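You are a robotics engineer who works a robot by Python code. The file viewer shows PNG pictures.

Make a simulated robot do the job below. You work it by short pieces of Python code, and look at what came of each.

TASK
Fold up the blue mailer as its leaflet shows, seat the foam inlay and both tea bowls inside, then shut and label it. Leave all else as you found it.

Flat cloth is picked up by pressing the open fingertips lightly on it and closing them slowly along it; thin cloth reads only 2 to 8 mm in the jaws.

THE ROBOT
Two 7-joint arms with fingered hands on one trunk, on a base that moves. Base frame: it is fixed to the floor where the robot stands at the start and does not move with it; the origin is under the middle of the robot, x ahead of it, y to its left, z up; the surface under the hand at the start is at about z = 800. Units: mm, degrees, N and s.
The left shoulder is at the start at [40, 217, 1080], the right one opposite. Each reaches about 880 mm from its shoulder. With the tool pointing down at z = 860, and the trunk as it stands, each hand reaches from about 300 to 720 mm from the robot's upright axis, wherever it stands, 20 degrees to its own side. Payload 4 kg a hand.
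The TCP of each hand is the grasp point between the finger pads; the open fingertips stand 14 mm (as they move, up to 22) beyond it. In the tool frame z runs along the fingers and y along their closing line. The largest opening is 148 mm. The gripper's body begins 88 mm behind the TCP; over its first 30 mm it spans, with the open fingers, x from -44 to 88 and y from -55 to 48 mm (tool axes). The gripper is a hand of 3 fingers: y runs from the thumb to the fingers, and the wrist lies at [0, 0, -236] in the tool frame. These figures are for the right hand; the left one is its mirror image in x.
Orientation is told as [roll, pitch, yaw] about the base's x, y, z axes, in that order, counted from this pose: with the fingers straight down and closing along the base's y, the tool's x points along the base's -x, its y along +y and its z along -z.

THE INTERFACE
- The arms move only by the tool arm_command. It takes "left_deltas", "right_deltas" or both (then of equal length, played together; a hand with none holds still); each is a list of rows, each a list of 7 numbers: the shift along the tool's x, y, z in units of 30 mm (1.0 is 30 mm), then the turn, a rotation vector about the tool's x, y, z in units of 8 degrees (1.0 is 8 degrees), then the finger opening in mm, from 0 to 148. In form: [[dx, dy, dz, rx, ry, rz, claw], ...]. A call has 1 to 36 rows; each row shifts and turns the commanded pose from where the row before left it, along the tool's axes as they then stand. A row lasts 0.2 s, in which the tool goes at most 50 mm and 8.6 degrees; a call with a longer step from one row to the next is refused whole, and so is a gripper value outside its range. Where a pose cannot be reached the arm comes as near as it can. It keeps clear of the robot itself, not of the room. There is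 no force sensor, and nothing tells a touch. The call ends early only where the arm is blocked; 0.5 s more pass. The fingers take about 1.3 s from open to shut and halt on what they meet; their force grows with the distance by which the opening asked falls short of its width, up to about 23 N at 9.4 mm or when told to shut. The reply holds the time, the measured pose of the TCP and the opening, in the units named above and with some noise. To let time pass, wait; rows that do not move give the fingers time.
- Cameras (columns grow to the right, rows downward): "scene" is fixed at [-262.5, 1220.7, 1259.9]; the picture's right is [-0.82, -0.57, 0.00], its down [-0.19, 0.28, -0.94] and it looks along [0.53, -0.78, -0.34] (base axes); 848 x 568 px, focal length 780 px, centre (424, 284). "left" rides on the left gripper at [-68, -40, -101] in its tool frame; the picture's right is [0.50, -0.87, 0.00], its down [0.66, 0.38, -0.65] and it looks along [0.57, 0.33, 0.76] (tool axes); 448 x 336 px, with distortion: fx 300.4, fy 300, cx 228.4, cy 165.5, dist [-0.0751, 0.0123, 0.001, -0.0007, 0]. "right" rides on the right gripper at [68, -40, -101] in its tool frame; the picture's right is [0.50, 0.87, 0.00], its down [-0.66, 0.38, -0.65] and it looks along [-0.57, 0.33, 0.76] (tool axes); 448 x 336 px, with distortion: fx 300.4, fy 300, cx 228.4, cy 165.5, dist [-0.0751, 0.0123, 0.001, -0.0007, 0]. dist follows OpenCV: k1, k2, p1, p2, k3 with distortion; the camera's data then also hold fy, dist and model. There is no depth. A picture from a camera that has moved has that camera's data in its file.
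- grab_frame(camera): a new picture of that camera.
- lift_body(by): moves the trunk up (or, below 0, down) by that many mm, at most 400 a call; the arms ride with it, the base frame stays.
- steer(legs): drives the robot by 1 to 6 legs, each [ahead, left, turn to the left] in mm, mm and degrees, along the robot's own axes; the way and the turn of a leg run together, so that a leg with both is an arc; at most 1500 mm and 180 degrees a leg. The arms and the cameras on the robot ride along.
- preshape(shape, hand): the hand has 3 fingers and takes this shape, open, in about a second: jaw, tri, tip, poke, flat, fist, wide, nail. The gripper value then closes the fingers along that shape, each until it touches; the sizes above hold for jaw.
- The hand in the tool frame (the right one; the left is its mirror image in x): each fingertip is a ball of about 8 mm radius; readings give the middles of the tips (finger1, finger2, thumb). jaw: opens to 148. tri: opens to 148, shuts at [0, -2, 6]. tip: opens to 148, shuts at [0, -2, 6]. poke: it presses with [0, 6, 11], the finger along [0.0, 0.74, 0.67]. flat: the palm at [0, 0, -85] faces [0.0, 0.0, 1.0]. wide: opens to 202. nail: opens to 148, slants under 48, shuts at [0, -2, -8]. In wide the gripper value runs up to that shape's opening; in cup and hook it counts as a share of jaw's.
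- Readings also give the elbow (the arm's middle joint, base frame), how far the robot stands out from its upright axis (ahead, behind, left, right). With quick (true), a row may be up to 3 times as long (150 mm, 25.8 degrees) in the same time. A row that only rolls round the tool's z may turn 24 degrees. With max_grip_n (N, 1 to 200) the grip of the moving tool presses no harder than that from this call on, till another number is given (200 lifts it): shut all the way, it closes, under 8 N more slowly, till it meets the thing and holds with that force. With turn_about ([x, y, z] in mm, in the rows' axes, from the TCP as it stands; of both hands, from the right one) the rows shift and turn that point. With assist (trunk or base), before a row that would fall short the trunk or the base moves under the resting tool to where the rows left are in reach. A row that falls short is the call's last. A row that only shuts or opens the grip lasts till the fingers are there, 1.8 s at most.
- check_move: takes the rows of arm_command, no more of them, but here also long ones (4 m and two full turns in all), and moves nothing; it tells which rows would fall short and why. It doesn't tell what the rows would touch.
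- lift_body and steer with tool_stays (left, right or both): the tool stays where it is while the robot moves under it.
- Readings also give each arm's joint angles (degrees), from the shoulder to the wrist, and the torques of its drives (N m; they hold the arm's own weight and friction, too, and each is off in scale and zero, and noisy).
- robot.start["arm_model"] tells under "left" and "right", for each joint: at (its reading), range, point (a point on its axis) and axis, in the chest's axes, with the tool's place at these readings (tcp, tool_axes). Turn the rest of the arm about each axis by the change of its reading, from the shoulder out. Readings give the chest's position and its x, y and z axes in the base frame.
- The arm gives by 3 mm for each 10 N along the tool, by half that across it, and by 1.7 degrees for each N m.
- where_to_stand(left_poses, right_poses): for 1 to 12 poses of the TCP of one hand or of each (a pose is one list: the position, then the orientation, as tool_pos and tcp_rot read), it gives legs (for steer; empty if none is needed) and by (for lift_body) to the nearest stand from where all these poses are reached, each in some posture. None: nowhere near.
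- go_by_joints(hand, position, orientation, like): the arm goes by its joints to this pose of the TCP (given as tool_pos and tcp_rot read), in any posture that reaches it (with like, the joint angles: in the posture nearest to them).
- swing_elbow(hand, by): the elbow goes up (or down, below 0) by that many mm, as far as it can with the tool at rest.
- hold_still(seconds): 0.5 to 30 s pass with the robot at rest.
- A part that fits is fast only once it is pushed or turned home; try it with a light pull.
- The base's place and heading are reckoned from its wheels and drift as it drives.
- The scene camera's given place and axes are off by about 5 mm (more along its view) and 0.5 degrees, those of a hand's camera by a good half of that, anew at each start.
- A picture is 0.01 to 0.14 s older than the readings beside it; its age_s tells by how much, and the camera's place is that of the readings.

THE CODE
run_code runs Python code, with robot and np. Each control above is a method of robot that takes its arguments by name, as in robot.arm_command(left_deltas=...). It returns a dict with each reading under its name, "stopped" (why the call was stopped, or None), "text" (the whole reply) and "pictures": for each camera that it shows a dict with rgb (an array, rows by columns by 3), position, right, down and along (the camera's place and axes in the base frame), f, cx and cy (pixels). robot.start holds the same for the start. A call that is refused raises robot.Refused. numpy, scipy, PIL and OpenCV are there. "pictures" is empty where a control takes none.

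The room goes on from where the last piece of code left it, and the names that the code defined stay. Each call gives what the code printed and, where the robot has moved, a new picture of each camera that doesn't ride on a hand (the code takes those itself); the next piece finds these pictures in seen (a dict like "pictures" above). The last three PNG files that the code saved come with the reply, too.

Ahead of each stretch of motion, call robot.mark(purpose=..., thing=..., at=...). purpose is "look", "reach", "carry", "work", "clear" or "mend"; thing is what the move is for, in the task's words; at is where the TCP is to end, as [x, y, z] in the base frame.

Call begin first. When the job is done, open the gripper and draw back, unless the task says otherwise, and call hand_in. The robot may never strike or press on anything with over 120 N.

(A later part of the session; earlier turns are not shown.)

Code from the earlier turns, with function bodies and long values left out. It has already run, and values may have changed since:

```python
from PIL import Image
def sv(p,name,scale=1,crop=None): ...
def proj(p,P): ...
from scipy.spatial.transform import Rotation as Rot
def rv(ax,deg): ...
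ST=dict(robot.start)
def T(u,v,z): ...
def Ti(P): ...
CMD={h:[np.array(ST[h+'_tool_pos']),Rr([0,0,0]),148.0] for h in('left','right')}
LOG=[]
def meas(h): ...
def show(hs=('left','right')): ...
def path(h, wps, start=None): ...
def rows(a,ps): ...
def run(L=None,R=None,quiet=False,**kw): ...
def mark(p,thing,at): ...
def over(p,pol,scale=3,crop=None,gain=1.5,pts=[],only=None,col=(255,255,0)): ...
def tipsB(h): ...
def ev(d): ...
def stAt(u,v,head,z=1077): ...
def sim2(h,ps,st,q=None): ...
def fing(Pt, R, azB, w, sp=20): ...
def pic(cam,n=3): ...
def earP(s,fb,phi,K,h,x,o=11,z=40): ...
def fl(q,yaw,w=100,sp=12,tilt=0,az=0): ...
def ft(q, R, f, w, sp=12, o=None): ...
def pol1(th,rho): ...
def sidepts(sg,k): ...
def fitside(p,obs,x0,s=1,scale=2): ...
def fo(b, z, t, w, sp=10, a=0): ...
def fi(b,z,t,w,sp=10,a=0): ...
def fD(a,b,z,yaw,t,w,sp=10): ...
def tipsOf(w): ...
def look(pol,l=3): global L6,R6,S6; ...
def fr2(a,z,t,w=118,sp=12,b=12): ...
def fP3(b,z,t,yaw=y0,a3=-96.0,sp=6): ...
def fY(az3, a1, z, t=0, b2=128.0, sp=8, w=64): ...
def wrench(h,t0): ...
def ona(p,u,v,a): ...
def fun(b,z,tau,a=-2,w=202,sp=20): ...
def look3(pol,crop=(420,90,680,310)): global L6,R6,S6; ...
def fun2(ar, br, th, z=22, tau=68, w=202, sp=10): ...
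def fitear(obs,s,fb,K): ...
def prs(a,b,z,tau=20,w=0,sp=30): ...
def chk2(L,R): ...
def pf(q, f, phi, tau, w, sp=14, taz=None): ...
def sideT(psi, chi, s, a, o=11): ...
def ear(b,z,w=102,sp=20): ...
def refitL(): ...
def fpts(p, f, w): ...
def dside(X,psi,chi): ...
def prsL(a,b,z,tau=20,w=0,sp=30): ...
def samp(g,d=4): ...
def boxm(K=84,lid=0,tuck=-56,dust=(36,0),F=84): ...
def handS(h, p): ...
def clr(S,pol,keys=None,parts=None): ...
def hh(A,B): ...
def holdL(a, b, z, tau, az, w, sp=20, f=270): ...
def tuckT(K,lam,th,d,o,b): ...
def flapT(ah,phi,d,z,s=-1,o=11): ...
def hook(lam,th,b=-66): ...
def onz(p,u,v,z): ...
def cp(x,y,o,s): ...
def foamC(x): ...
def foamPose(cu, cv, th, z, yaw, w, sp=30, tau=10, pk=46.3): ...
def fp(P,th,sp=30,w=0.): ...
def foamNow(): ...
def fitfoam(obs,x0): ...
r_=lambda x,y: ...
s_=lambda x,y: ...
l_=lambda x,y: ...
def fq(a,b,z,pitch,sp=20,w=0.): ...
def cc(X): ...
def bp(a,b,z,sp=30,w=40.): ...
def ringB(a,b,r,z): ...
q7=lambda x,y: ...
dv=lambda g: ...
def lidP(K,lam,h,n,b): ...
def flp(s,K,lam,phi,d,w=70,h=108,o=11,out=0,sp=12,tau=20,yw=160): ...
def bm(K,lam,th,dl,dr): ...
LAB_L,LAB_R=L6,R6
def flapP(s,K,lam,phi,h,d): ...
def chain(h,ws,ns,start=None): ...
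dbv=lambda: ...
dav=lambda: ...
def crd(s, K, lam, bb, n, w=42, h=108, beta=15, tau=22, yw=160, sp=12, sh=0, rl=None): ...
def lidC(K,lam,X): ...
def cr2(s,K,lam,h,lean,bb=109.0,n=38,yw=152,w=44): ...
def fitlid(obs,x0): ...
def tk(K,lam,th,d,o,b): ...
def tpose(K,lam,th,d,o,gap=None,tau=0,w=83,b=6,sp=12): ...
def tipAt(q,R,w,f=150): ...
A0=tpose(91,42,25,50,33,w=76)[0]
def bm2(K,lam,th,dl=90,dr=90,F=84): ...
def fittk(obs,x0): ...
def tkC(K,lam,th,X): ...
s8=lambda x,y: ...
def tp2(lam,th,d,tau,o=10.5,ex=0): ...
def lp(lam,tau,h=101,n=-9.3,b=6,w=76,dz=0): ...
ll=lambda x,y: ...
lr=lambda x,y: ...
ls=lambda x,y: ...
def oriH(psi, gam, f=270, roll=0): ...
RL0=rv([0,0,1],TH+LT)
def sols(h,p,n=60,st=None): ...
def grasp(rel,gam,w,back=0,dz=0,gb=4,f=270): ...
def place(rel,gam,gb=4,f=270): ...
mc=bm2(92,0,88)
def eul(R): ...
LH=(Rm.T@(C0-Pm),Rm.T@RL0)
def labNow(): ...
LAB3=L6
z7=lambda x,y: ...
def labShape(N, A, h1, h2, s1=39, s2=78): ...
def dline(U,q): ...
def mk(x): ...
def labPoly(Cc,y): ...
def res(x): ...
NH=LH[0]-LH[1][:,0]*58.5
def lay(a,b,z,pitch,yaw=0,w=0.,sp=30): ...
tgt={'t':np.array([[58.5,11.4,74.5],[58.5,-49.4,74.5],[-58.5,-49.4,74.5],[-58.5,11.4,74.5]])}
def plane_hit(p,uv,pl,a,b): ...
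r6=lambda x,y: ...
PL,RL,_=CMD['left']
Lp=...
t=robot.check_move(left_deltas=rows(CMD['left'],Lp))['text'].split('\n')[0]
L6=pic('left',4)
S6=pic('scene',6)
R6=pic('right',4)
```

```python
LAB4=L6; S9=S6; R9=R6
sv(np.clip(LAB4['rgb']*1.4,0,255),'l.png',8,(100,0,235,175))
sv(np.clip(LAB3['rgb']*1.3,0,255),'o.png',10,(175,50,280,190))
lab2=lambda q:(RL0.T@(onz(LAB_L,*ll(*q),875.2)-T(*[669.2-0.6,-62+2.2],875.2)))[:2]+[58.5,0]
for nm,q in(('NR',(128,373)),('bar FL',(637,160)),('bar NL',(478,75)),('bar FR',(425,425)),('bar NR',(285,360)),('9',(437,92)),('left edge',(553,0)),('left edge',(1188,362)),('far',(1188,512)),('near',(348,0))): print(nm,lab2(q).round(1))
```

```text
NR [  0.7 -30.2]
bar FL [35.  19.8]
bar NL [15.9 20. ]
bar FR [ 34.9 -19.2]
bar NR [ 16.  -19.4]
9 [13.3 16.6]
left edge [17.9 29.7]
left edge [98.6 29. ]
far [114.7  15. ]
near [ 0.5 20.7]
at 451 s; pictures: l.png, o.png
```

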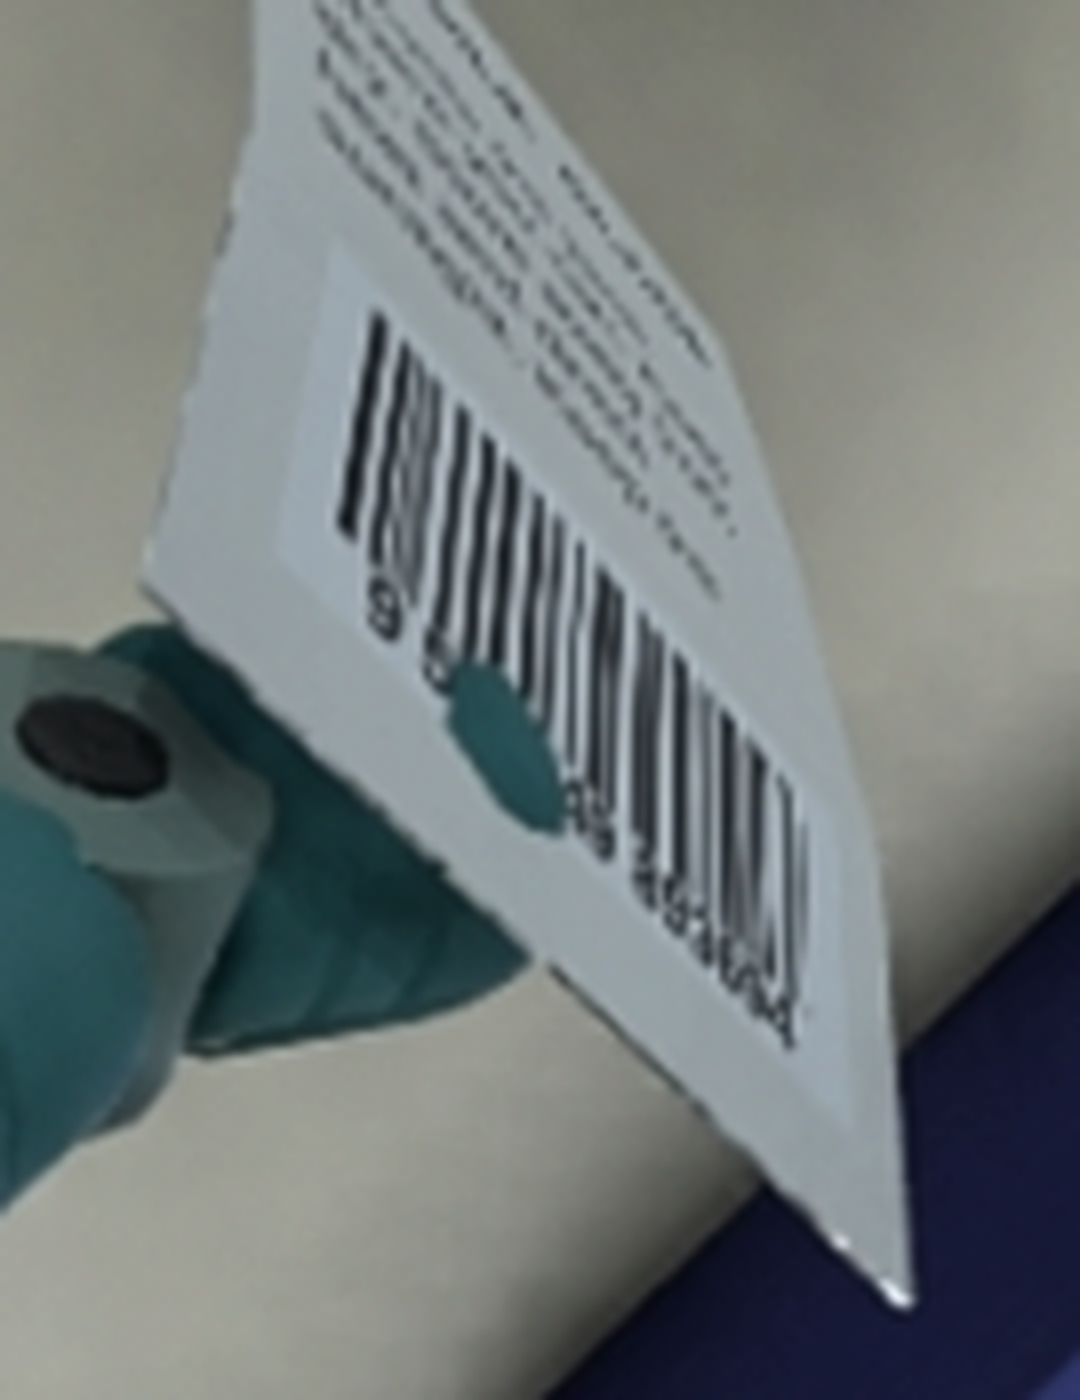

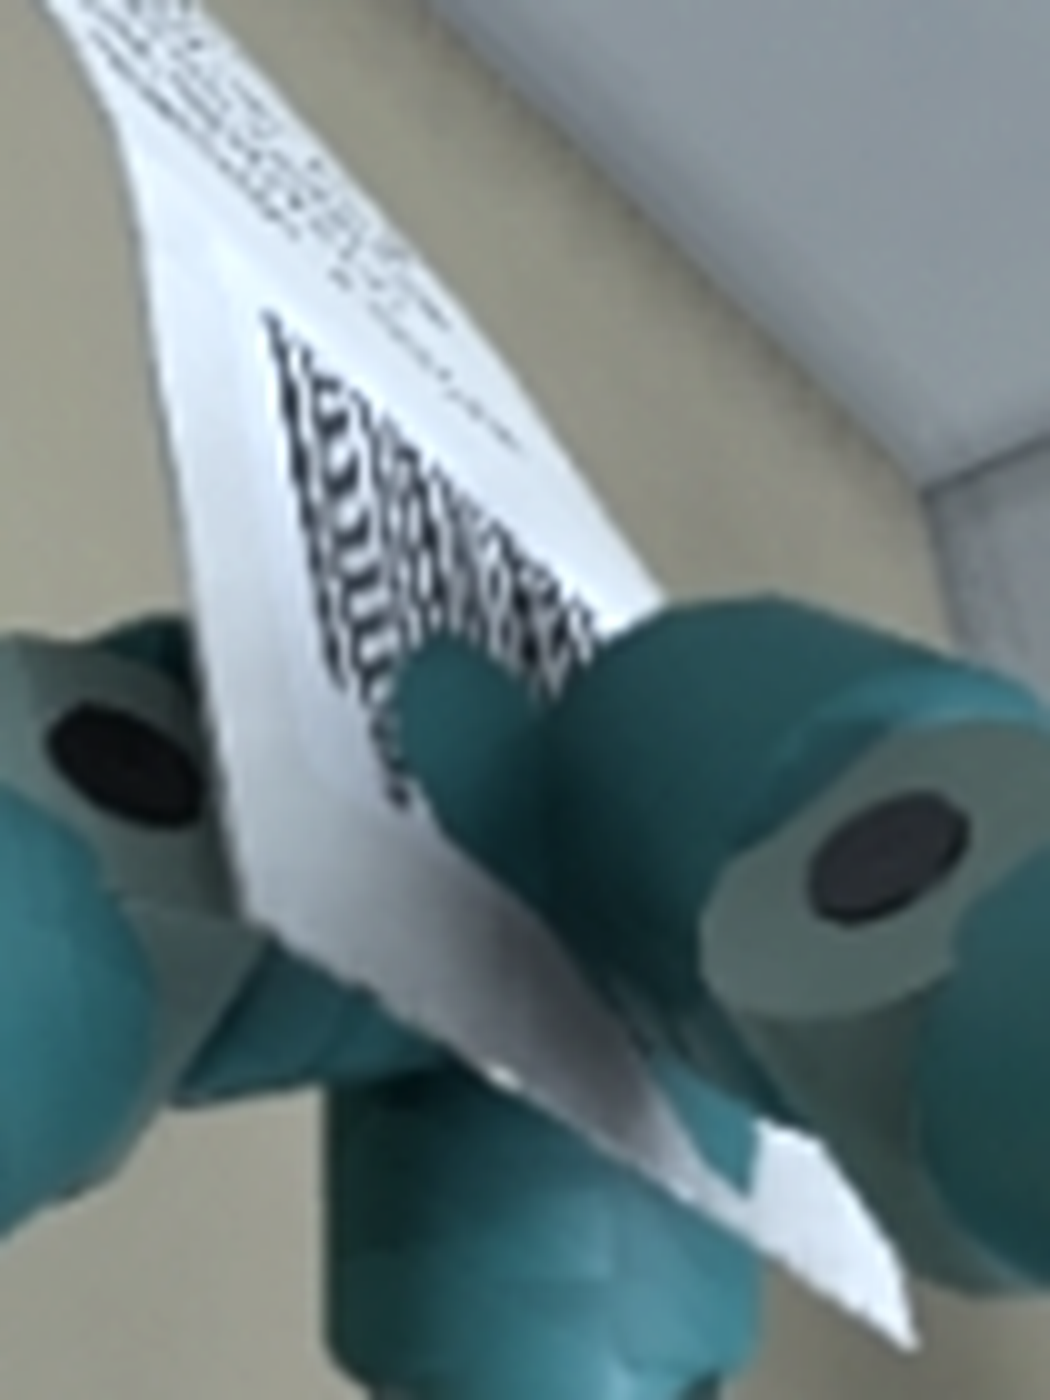

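```python
import inspect
pl=pic('left',6); pr=pic('right',6); ps_=pic('scene',8)
sv(pl,'a.png',3); sv(pr,'b.png',3); sv(ps_,'c.png',5,(330,100,600,320))
show()
print(ST['left_fingertips'],ST['right_fingertips'])
print(LH,NH)
```

```text
left uvz [470.5  -2.5 963.8] err [ 0.5 -2.5 -1.2] rot err [ 0.   0.1 -0.1] w 59.6 elbow [ 456.  298. 1100.]
   q [91.8, 32.9, -74.0, 131.9, 115.5, -131.3, -41.8] tq [15.8, 0.25, 6.97, -0.91, -0.35, -0.47, -0.04]
   tips [[471.4, 31.6, 947.9], [446.8, -28.3, 948.8], [502.6, -14.9, 980.6]]
right uvz [ 463.7 -227.6  890.5] err [2.3 2.  4. ] rot err [-0.1 -0.2  0.1] w 0.2 elbow [ 232. -388. 1136.]
   q [99.9, 22.8, -97.4, 85.3, -114.3, 105.3, 28.8] tq [15.94, -1.32, 4.68, -0.13, -0.16, 0.02, -0.29]
   tips [[458.8, -232.2, 883.9], [462.7, -223.5, 884.4], [469.3, -229.9, 884.8]]
[[-31.9, 18.8, 6.5], [32.8, 18.5, 5.6], [-0.6, -37.9, 5.2]] [[6.0, 3.0, 6.6], [-3.5, 2.4, 6.1], [0.2, -6.1, 5.7]]
(array([-19.2003551 ,  -9.03481832,  49.61094725]), array([[-0.45398981, -0.89100517, -0.00174533],
       [-0.12629905,  0.06629138, -0.98977472],
       [ 0.88201009, -0.4491272 , -0.14262872]])) [ 7.35804868 -1.64632396 -1.9866432 ]
at 451 s; pictures: a.png, b.png, c.png
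```

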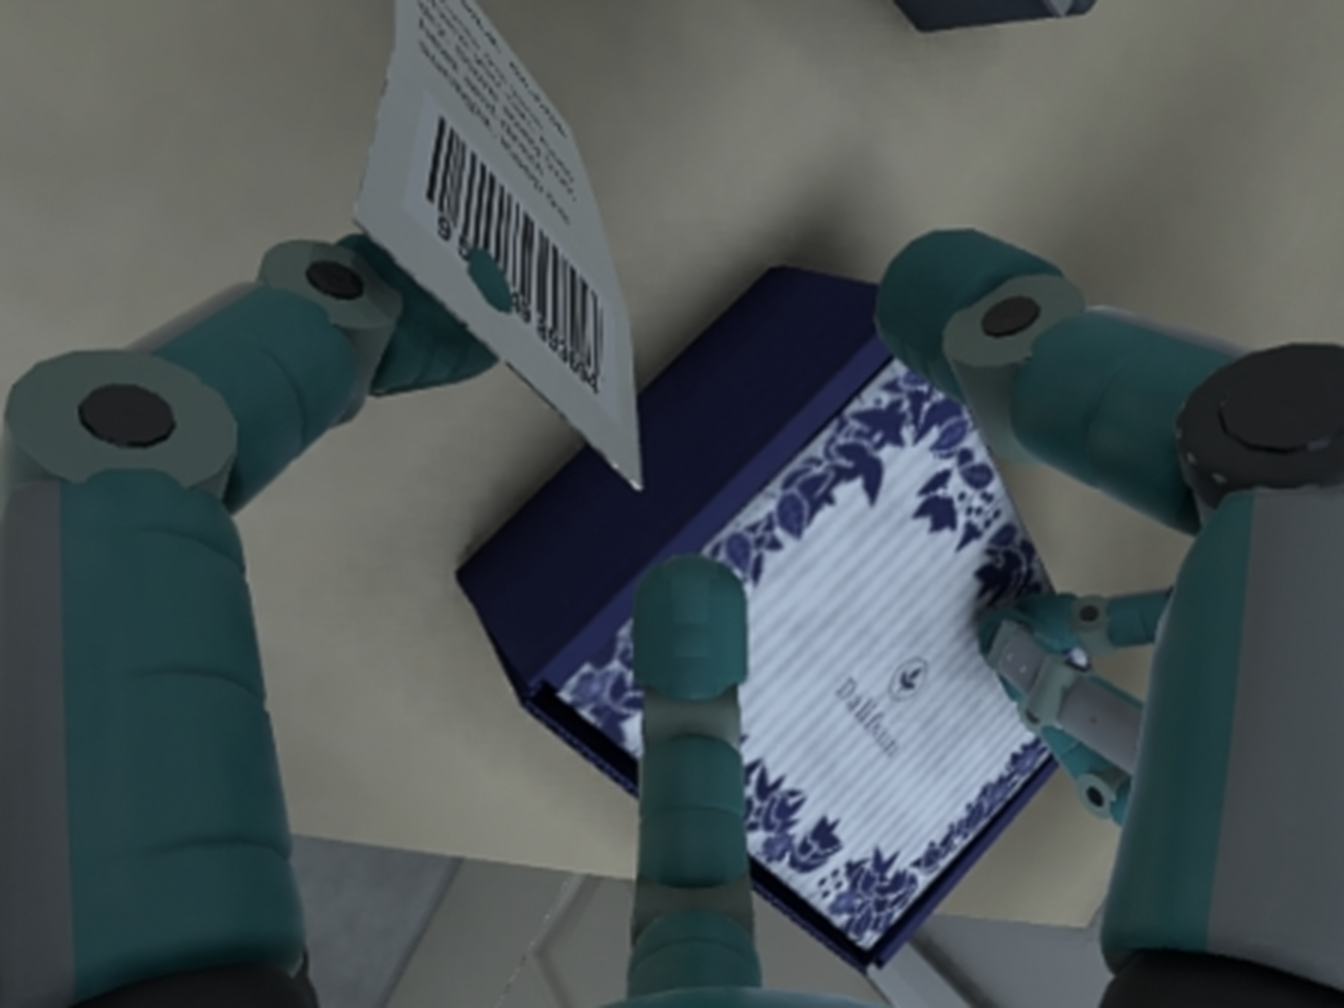

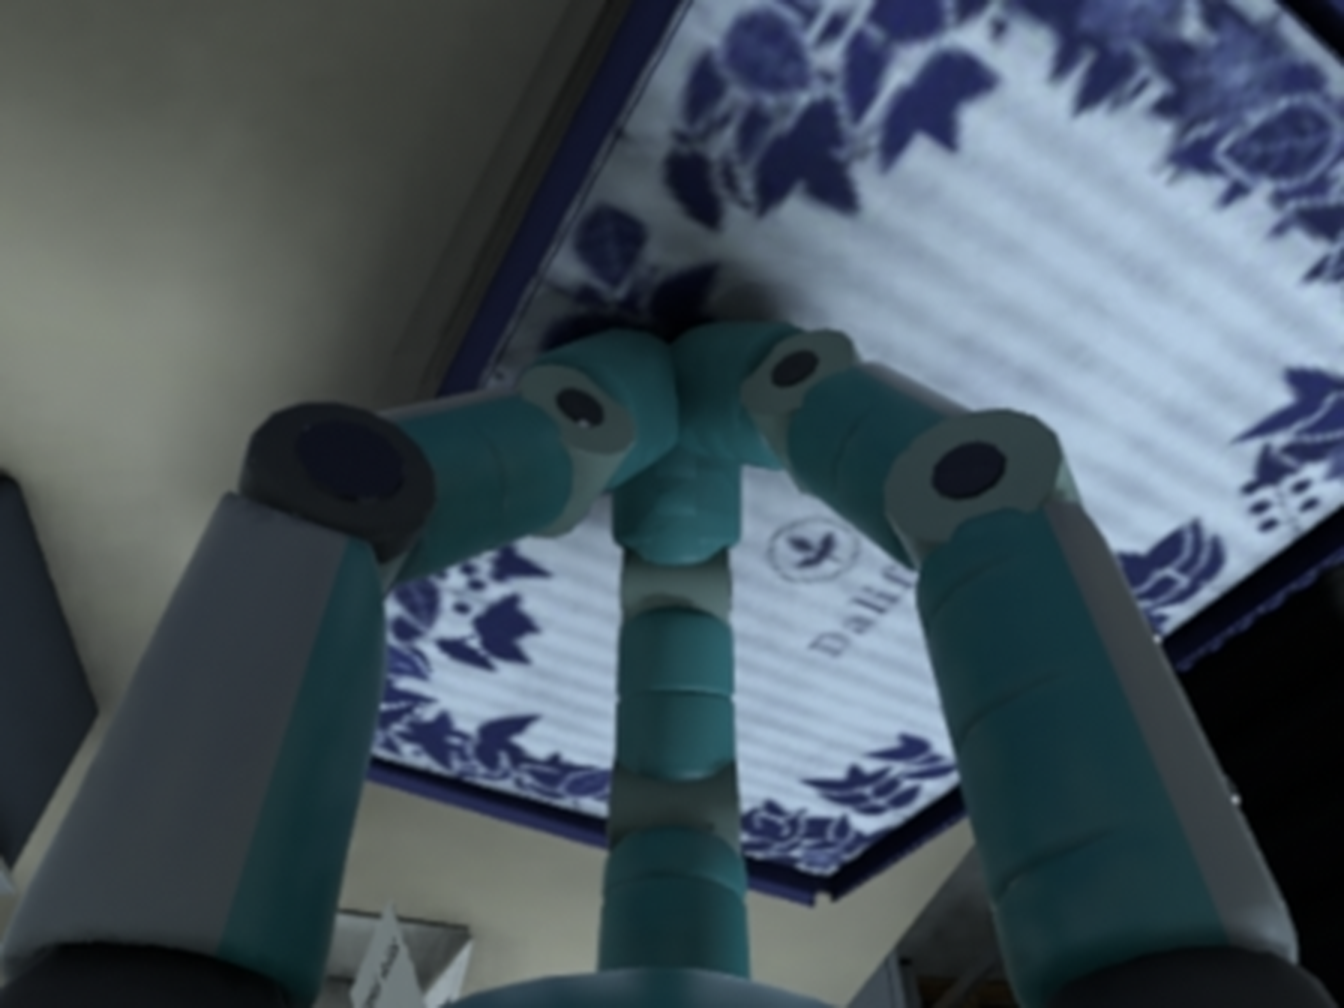

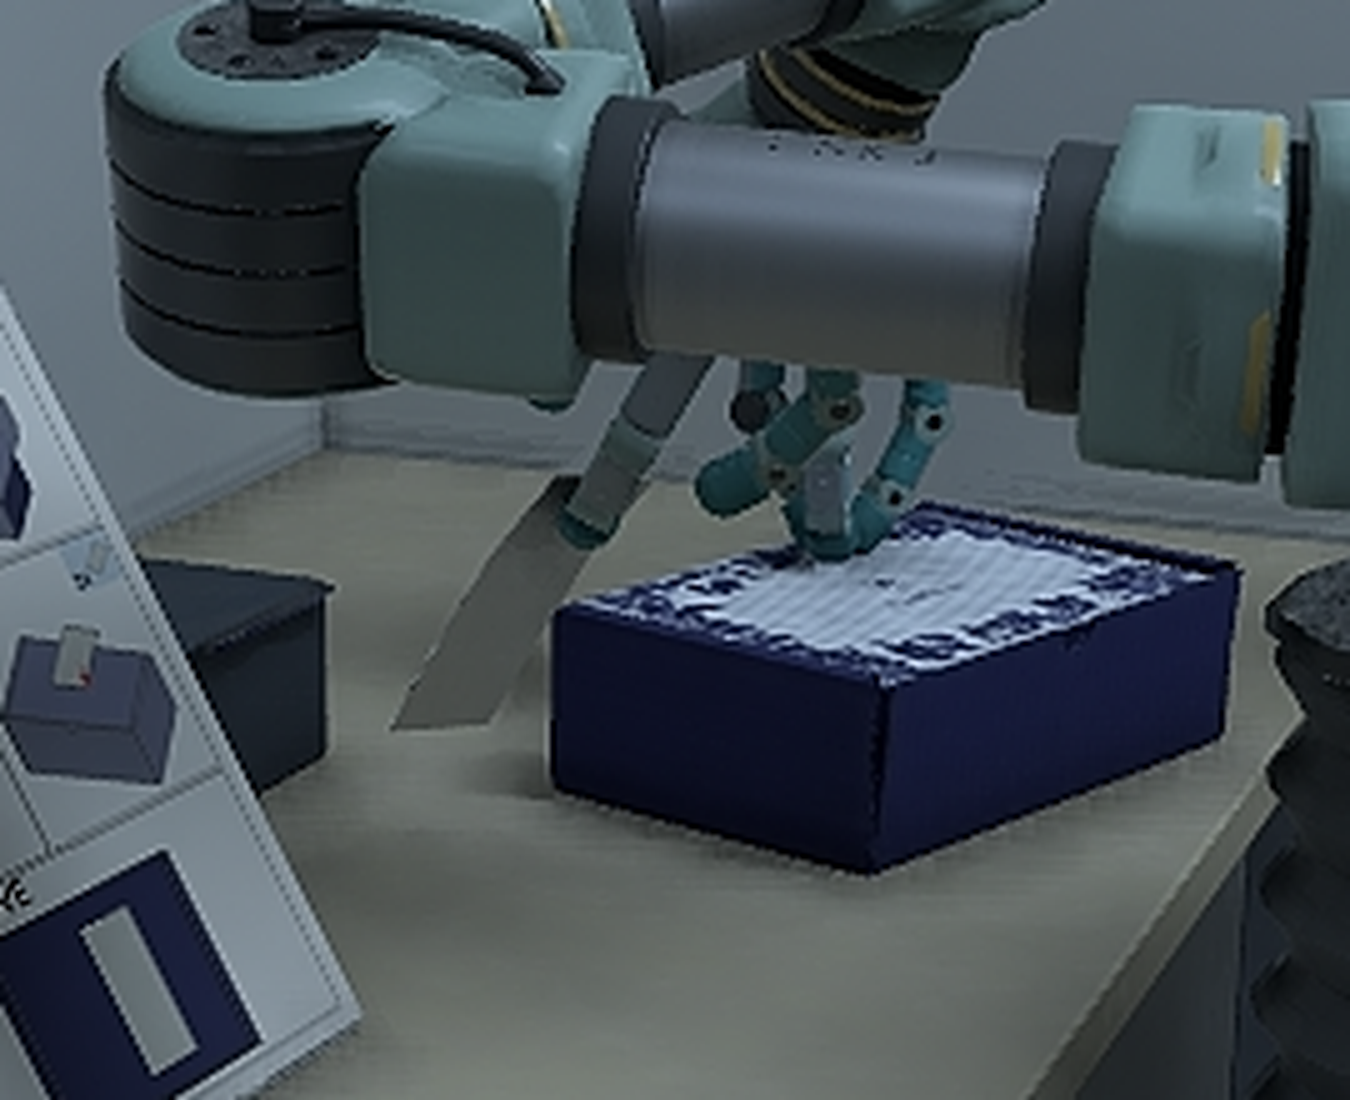

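```python
names=[k for k,v in globals().items() if isinstance(v,dict) and 'rgb' in v]
print([(k,np.asarray(globals()[k]['rgb']).shape[1],Ti(globals()[k]['position']).round().tolist()) for k in names])
print(len(LOG)); 
for t in LOG[-6:]: print(t[:1500]); print('--')
```

```text
[('L0', 448, [481.0, 111.0, 1072.0]), ('S0', 848, [19.0, 1248.0, 1260.0]), ('S1', 848, [24.0, 1250.0, 1262.0]), ('pr', 448, [476.0, -306.0, 993.0]), ('pl', 448, [475.0, 72.0, 1070.0]), ('S2', 848, [24.0, 1250.0, 1262.0]), ('L3', 448, [203.0, -345.0, 960.0]), ('S3', 848, [24.0, 1250.0, 1262.0]), ('R3', 448, [455.0, -492.0, 920.0]), ('R4', 448, [439.0, -429.0, 899.0]), ('L4', 448, [202.0, -345.0, 960.0]), ('R5', 448, [418.0, -284.0, 1163.0]), ('S5', 848, [24.0, 1250.0, 1262.0]), ('L5', 448, [366.0, 10.0, 918.0]), ('Rh', 448, [337.0, -363.0, 842.0]), ('S6', 848, [28.0, 1250.0, 1262.0]), ('R6', 448, [476.0, -306.0, 993.0]), ('L6', 448, [475.0, 72.0, 1070.0]), ('S7', 848, [28.0, 1250.0, 1262.0]), ('RA', 448, [560.0, -344.0, 1153.0]), ('Sa', 848, [28.0, 1250.0, 1262.0]), ('La', 448, [367.0, -81.0, 944.0]), ('Ra', 448, [356.0, -409.0, 918.0]), ('L7', 448, [610.0, 64.0, 946.0]), ('R7', 448, [339.0, -241.0, 1176.0]), ('LAB_L', 448, [578.0, 47.0, 1059.0]), ('LAB_R', 448, [372.0, -471.0, 1063.0]), ('S8', 848, [28.0, 1250.0, 1262.0]), ('LAB2', 448, [527.0, 79.0, 959.0]), ('LAB3', 448, [499.0, 43.0, 997.0]), ('LAB4', 448, [475.0, 72.0, 1070.0]), ('S9', 848, [28.0, 1250.0, 1262.0]), ('R9', 448, [476.0, -306.0, 993.0]), ('ps_', 848, [28.0, 1250.0, 1262.0])]
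144
t: 437.1
left_tool_pos: [599.7, 84.3, 886.6]
left_tcp_rot: [-81.8, -0.1, 74.0]
left_width: 0.0
left_shape: jaw
left_fingertips: [[-5.2, 5.2, 6.4], [6.0, 4.3, 5.7], [0.3, -6.9, 5.7]]
left_joint angles: [81.4, 35.5, -111.7, 119.0, 11.5, -92.4, -44.4]
left_joint torques: [16.75, 1.31, 7.57, 1.71, -0.54, -0.68, -0.17]
left_elbow: [366.3, 408.1, 1025.8]
right_tool_pos: [520.0, -277.9, 926.4]
right_tcp_rot: [-0.1, 0.3, 72.6]
right_width: 0.2
right_shape: wide
right_fingertips: [[5.1, 3.2, 6.1], [-4.8, 3.0, 6.8], [-0.6, -6.2, 5.1]]
right_joint angles: [104.4, 36.3, -100.5, 76.4, -114.4, 110.5, 13.6]
right_joint torques: [20.28, -2.52, 7.46, -0.01, 0.15, 0.18, -0.24]
right_elbow: [261.5, -399.1, 1155.2]
left joints allow a turn about the tool's z of: [160.0, -270.0]
trunk travel left (down, up): [-251.0, 255.0]
robot x, y, heading: [-29.8, 51.1, -6.8]
stands out: [639.0, 276.0, 478.0, 483.0]
chest position: [-22.9, 47.7, 1083.4]
chest axes: [[0.9926, -0.1217, -0.0051], [0.1217, 0.9926, 0.0002], [0.005, -0.0008, 1.0]]
--
t: 438.8
left_tool_pos: [545.5, 57.0, 942.3]
left_tcp_rot: [-81.7, 0.0, 71.0]
left_width: 0.0
left_shape: jaw
left_fingertips: [[-5.2, 5.2, 6.4], [6.5, 4.0, 4.8], [0.3, -6.9, 5.7]]
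left_joint angles: [84.1, 34.5, -106.1, 132.6, 23.7, -105.1, -46.5]
left_joint torques: [16.37, 1.04, 7.61, 1.85, -0.55, -0.64, -0.08]
left_elbow: [372.1, 405.3, 1040.1]
right_tool_pos: [520.0, -278.2, 926.8]
right_tcp_rot: [-0.2, 0.2, 72.6]
right_width: 0.2
right_shape: wide
right_fingertips: [[5.1, 3.2, 6.1], [-4.8, 3.0, 6.8], [-0.6, -6.2, 5.1]]
right_joint angles: [104.7, 36.2, -100.5, 76.2, -114.4, 110.8, 13.4]
right_joint torques: [19.35, -2.67, 7.05, -0.18, 0.09, 0.2, -0.26]
right_elbow: [263.1, -399.0, 1154.9]
left joints allow a turn about the tool's z of: [170.0, -240.0]
trunk travel left (down, up): [-251.0, 255.0]
robot x, y, heading: [-29.7, 51.1, -6.8]
stands out: [637.0, 276.0, 469.0, 482.0]
chest position: [-23.2, 47.6, 1080.2]
chest axes: [[0.9926, -0.1217, -0.0048], [0.1217, 0.9926, 0.0004], [0.0047, -0.0009, 1.0]]
--
t: 441.5
left_tool_pos: [413.8, -101.8, 939.9]
left_tcp_rot: [-75.3, 3.1, 55.9]
left_width: 0.0
left_shape: jaw
left_fingertips: [[-5.2, 5.2, 6.4], [6.5, 4.0, 4.8], [0.3, -6.9, 5.7]]
left_joint angles: [76.7, 10.2, -96.6, 136.9, 41.7, -123.9, -44.8]
left_joint torques: [16.07, 0.67, 7.02, 2.03, -0.52, -0.62, -0.11]
left_elbow: [391.9, 250.6, 995.0]
right_tool_pos: [541.6, -256.4, 924.7]
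right_tcp_rot: [10.6, -19.4, 52.5]
right_width: 0.2
right_shape: wide
right_fingertips: [[5.1, 3.2, 6.1], [-4.8, 3.0, 6.8], [-0.6, -6.2, 5.1]]
right_joint angles: [95.5, 39.4, -87.1, 67.6, -102.3, 104.3, 24.8]
right_joint torques: [20.63, -2.88, 7.5, 0.21, 0.33, 0.27, -0.23]
right_elbow: [258.7, -413.4, 1112.8]
left joints allow a turn about the tool's z of: [150.0, -140.0]
right joints allow a turn about the tool's z of: [150.0, -190.0]
trunk travel left (down, up): [-251.0, 255.0]
robot x, y, heading: [-29.7, 51.1, -6.8]
stands out: [654.0, 276.0, 323.0, 493.0]
chest position: [-24.4, 47.4, 1078.3]
chest axes: [[0.9925, -0.1218, -0.0048], [0.1218, 0.9926, 0.0013], [0.0046, -0.0019, 1.0]]
--
t: 443.4
left_tool_pos: [410.7, -105.5, 903.8]
left_tcp_rot: [-69.0, 6.3, 57.1]
left_width: 0.0
left_shape: jaw
left_fingertips: [[-5.2, 5.2, 6.4], [6.5, 4.0, 4.8], [0.3, -6.9, 5.7]]
left_joint angles: [75.0, 9.9, -97.4, 134.1, 43.8, -120.0, -43.2]
left_joint torques: [15.79, -0.76, 7.23, 2.08, -0.56, -0.58, 0.02]
left_elbow: [387.0, 251.2, 982.5]
right_tool_pos: [541.6, -256.3, 924.7]
right_tcp_rot: [10.6, -19.4, 52.5]
right_width: 0.2
right_shape: wide
right_fingertips: [[5.1, 3.2, 6.1], [-4.8, 3.0, 6.8], [-0.6, -6.2, 5.1]]
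right_joint angles: [95.4, 39.4, -87.1, 67.7, -102.3, 104.1, 24.9]
right_joint torques: [20.13, -1.51, 7.57, 0.91, 0.36, 0.25, -0.27]
right_elbow: [258.7, -413.4, 1112.8]
left joints allow a turn about the tool's z of: [150.0, -130.0]
trunk travel left (down, up): [-251.0, 255.0]
robot x, y, heading: [-29.7, 51.1, -6.8]
stands out: [654.0, 276.0, 320.0, 493.0]
chest position: [-23.4, 46.9, 1080.1]
chest axes: [[0.9925, -0.1218, -0.0048], [0.1218, 0.9926, 0.0013], [0.0046, -0.0018, 1.0]]
--
t: 445.7
left_tool_pos: [410.7, -105.1, 903.9]
left_tcp_rot: [-69.0, 6.3, 57.1]
left_width: 0.0
left_shape: jaw
left_fingertips: [[-5.2, 5.2, 6.4], [6.5, 4.0, 4.8], [0.3, -6.9, 5.7]]
left_joint angles: [75.0, 9.8, -97.4, 133.9, 43.7, -119.8, -43.3]
left_joint torques: [15.91, -0.74, 7.21, 2.26, -0.74, -0.39, -0.14]
left_elbow: [390.3, 251.2, 981.4]
right_tool_pos: [502.8, -117.9, 890.9]
right_tcp_rot: [-0.1, -0.2, 82.5]
right_width: 0.2
right_shape: wide
right_fingertips: [[5.1, 3.2, 6.1], [-5.7, 3.5, 7.0], [0.2, -6.1, 5.7]]
right_joint angles: [99.9, 22.8, -97.3, 85.1, -114.0, 105.4, 28.7]
right_joint torques: [14.88, -0.79, 4.83, -0.14, -0.01, 0.07, -0.39]
right_elbow: [313.7, -325.8, 1136.3]
right joints allow a turn about the tool's z of: [170.0, -200.0]
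trunk travel left (down, up): [-251.0, 255.0]
robot x, y, heading: [-29.7, 51.1, -6.8]
stands out: [606.0, 276.0, 321.0, 401.0]
chest position: [-25.0, 47.4, 1081.6]
chest axes: [[0.9926, -0.1217, -0.004], [0.1217, 0.9926, 0.0004], [0.0039, -0.0009, 1.0]]
--
t: 450.6
left_tool_pos: [459.0, 103.4, 963.8]
left_tcp_rot: [-33.9, 0.0, 80.9]
left_width: 59.6
left_shape: jaw
left_fingertips: [[-31.9, 18.8, 6.5], [32.8, 18.5, 5.6], [-0.6, -37.9, 5.2]]
left_joint angles: [91.8, 32.9, -74.0, 131.9, 115.5, -131.3, -41.8]
left_joint torques: [15.8, 0.25, 6.97, -0.91, -0.35, -0.47, -0.04]
left_elbow: [377.0, 392.7, 1100.5]
right_tool_pos: [503.0, -117.5, 890.5]
right_tcp_rot: [-0.2, 0.0, 82.7]
right_width: 0.2
right_shape: wide
right_fingertips: [[6.0, 3.0, 6.6], [-3.5, 2.4, 6.1], [0.2, -6.1, 5.7]]
right_joint angles: [99.9, 22.8, -97.4, 85.3, -114.3, 105.3, 28.8]
right_joint torques: [15.94, -1.32, 4.68, -0.13, -0.16, 0.02, -0.29]
right_elbow: [313.7, -325.8, 1136.3]
left joints allow a turn about the tool's z of: [150.0, -220.0]
trunk travel left (down, up): [-251.0, 255.0]
robot x, y, heading: [-29.7, 51.1, -6.8]
stands out: [606.0, 276.0, 460.0, 400.0]
chest position: [-23.8, 49.1, 1080.6]
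chest axes: [[0.9926, -0.1217, -0.0037], [0.1217, 0.9926, -0.0003], [0.0037, -0.0002, 1.0]]
--
at 451 s; pictures: none, as the robot has not moved
```

```python
sv(np.clip(np.asarray(ps_['rgb'])*1.5,0,255),'a.png',5,(200,100,420,370))
sv(np.clip(np.asarray(LAB_L['rgb'])*1.4,0,255),'b.png',3)
sv(np.clip(np.asarray(LAB3['rgb'])*1.4,0,255),'c.png',3)
```

```text
at 451 s; pictures: a.png, b.png, c.png
```

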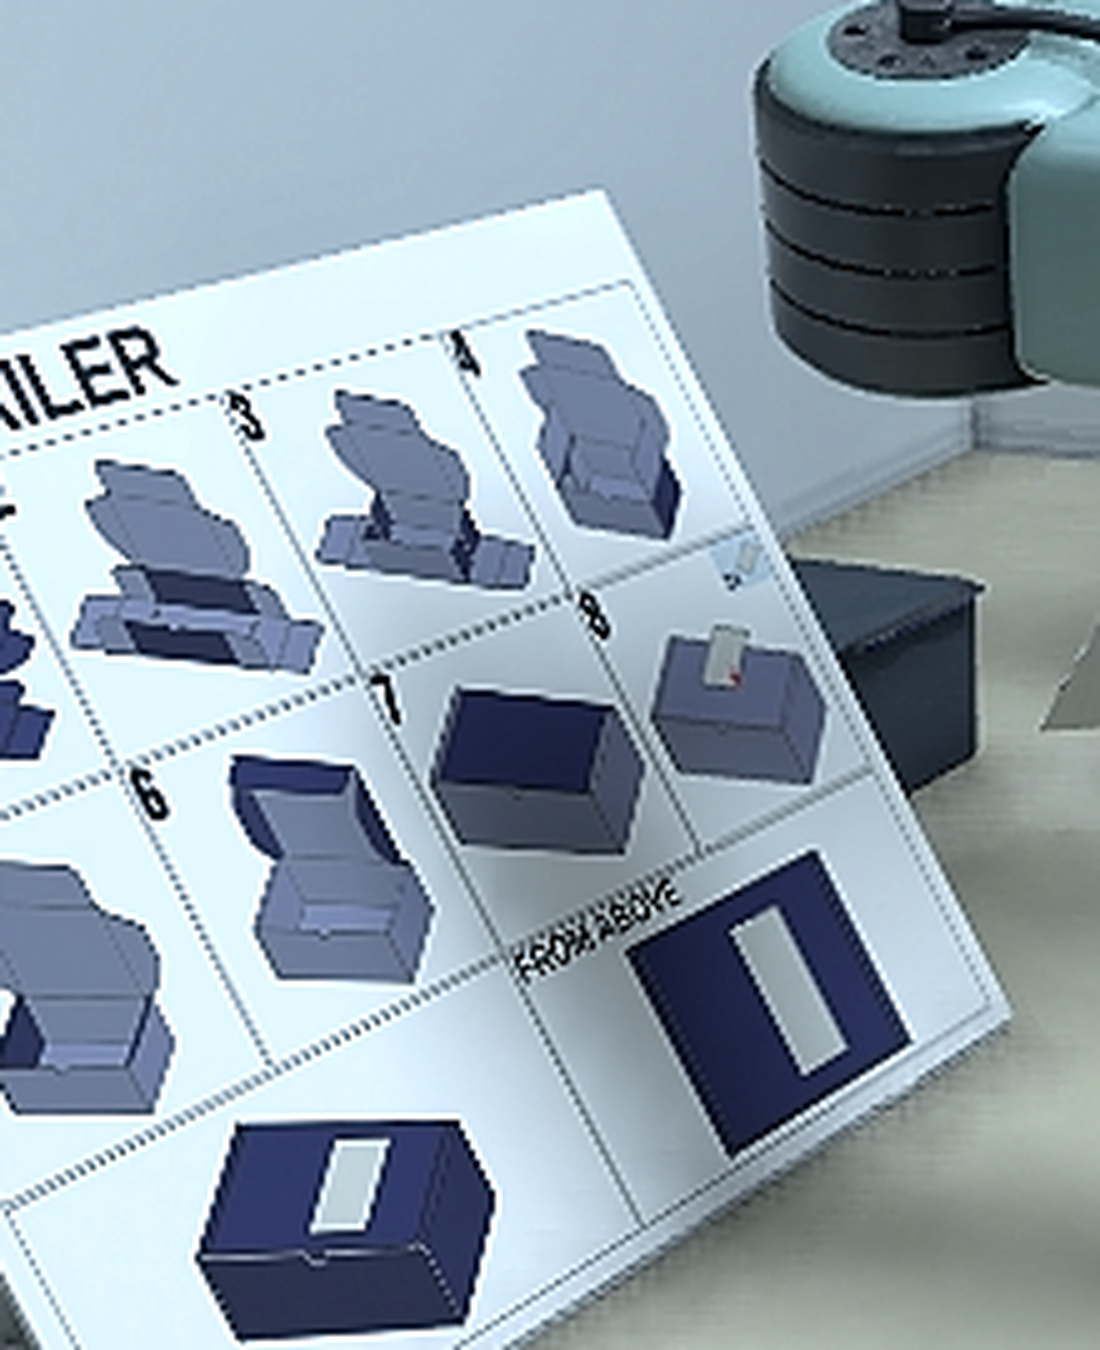

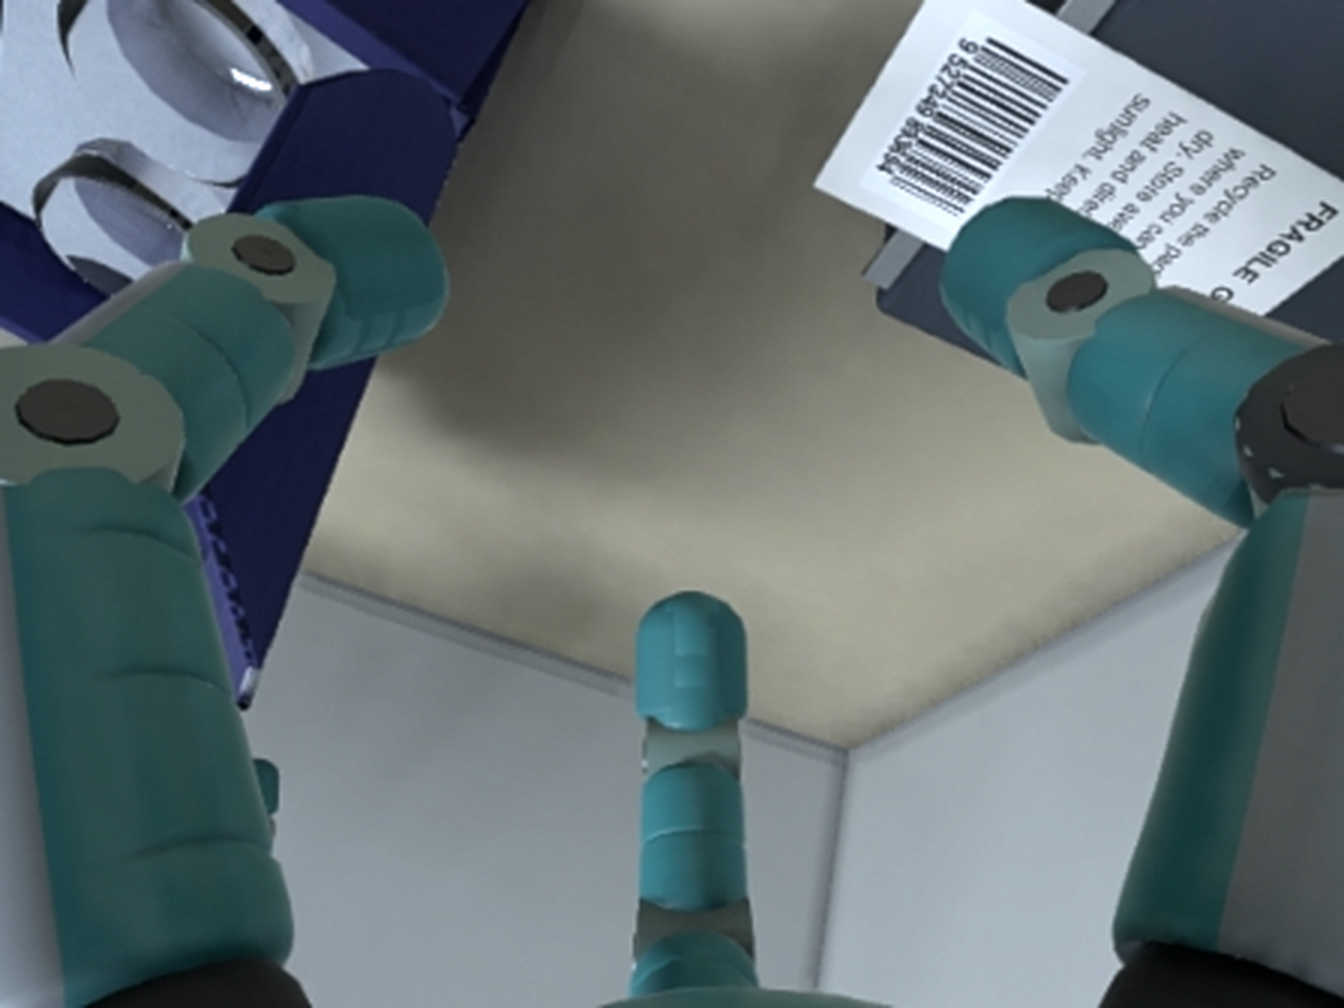

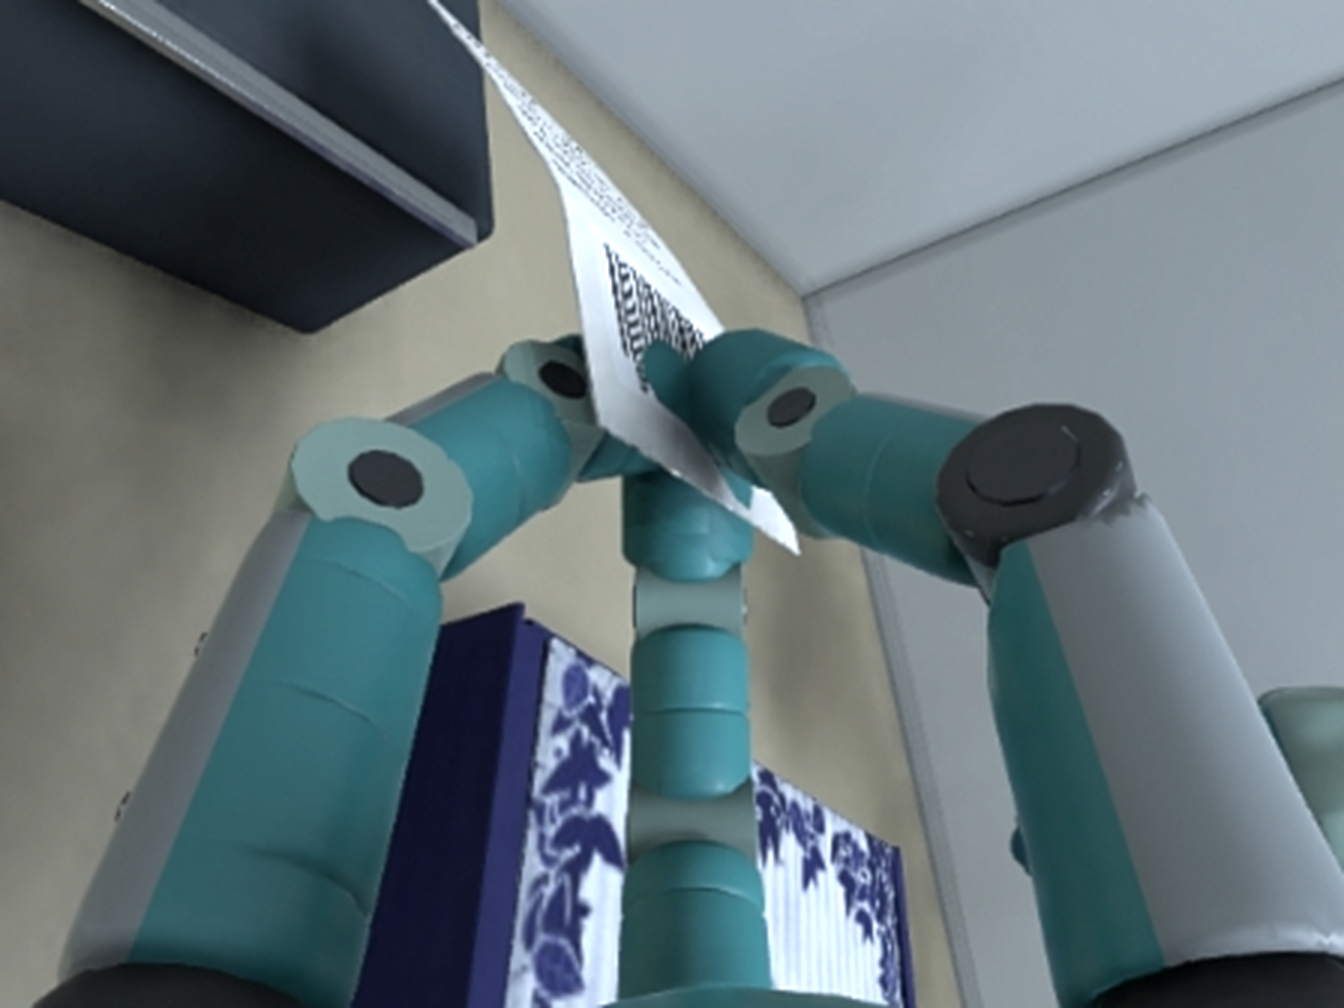

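```python
from scipy.optimize import least_squares
c8=lambda x,y:np.array(cp(x,y,(100,0),8)); sc=lambda x,y:np.array(cp(x,y,(385,150),8))
PL,RL=meas('left')
def labpts(x):
    N=x[:3]; A=Rot.from_rotvec(x[3:6]).as_matrix()@A0
    C,y=labShape(N,A,x[6],x[7]); 
    f=lambda s,t:N+A[:,0]*s+A[:,1]*t
    return C,y,f,A
obs=[('nl',c8(140,580)),('nr',c8(912,1310)),('bnl',c8(345,535)),('bfl',c8(380,315)),('bfr',c8(805,790)),('bnr',c8(795,985)),('hl',c8(255,140)),('hr',c8(882,860)),('fr',c8(720,330))]
A0=RL@LH[1]
def res(x):
    C,y,f,A=labpts(x)
    M={'nl':f(0,30.4),'nr':f(0,-30.4),'bnl':f(16,20),'bfl':f(35,20),'bfr':f(35,-20),'bnr':f(16,-20),'hl':f(39,30.4),'hr':f(39,-30.4),'fr':C[3]-30.4*y}
    r=[]
    for k,uv in obs: r+=list((proj(LAB4,M[k])-uv)*(1 if k[0]=='n' else 0.5))
    r+=list((proj(S9,C[3]+30.4*y)-sc(188,767))*0.7)+list((proj(S9,C[3]-30.4*y)-sc(345,755))*0.7)
    return np.array(r)
x0=np.r_[PL+RL@(NH+np.array([-30,16,0])),0,0,0,10,5]
s=least_squares(res,x0); print(s.fun.round(1)); x=s.x
C,y,f,A=labpts(x); print('N tool',RL.T@(x[:3]-PL),'\nA tool\n',(RL.T@A).round(3),'\nhinges',x[6:],'rot vs pinch (tool)',np.degrees(Rot.from_matrix(RL.T@A@LH[1].T).as_rotvec()))
tp=tipsB('left')[0]; print('tip in label frame',A.T@(tp-x[:3]), 'tip in old label frame',LH[1].T@(np.array([-5.2,5.2,6.4])-NH))
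print(Ti(C).round())
Image.fromarray(over(LAB4,labPoly(C,y),3)).save('a.png')
Image.fromarray(over(S9,labPoly(C,y),8,(385,150,520,270))).save('b.png')
sv(np.clip(np.asarray(LAB4['rgb'])*1.8,0,255),'c.png',12,(100,50,220,170))
```

```text
[ 0.2  0.6  0.1 -0.3  0.1 -0.4 -0.2 -0.2 -0.7  0.1  0.6  1.4 -0.5 -1.6
 -0.4 -0.6  1.1  0.9 -0.3  0.5  0.2  0.8]
N tool [-24.12054526  11.81515336  -2.21781627] 
A tool
 [[-0.242 -0.97   0.018]
 [-0.035 -0.009 -0.999]
 [ 0.97  -0.242 -0.032]] 
hinges [-15.84021259  47.25893139] rot vs pinch (tool) [-6.43248514 12.85765283  2.23893841]
tip in label frame [10.0875148   5.36910709 -7.39750319] tip in old label frame [12.23364586  7.87646893 -7.95057664]
[[469.  24. 959.]
 [493.  24. 928.]
 [525.  21. 905.]
 [530.  28. 867.]]
at 451 s; pictures: a.png, b.png, c.png
```

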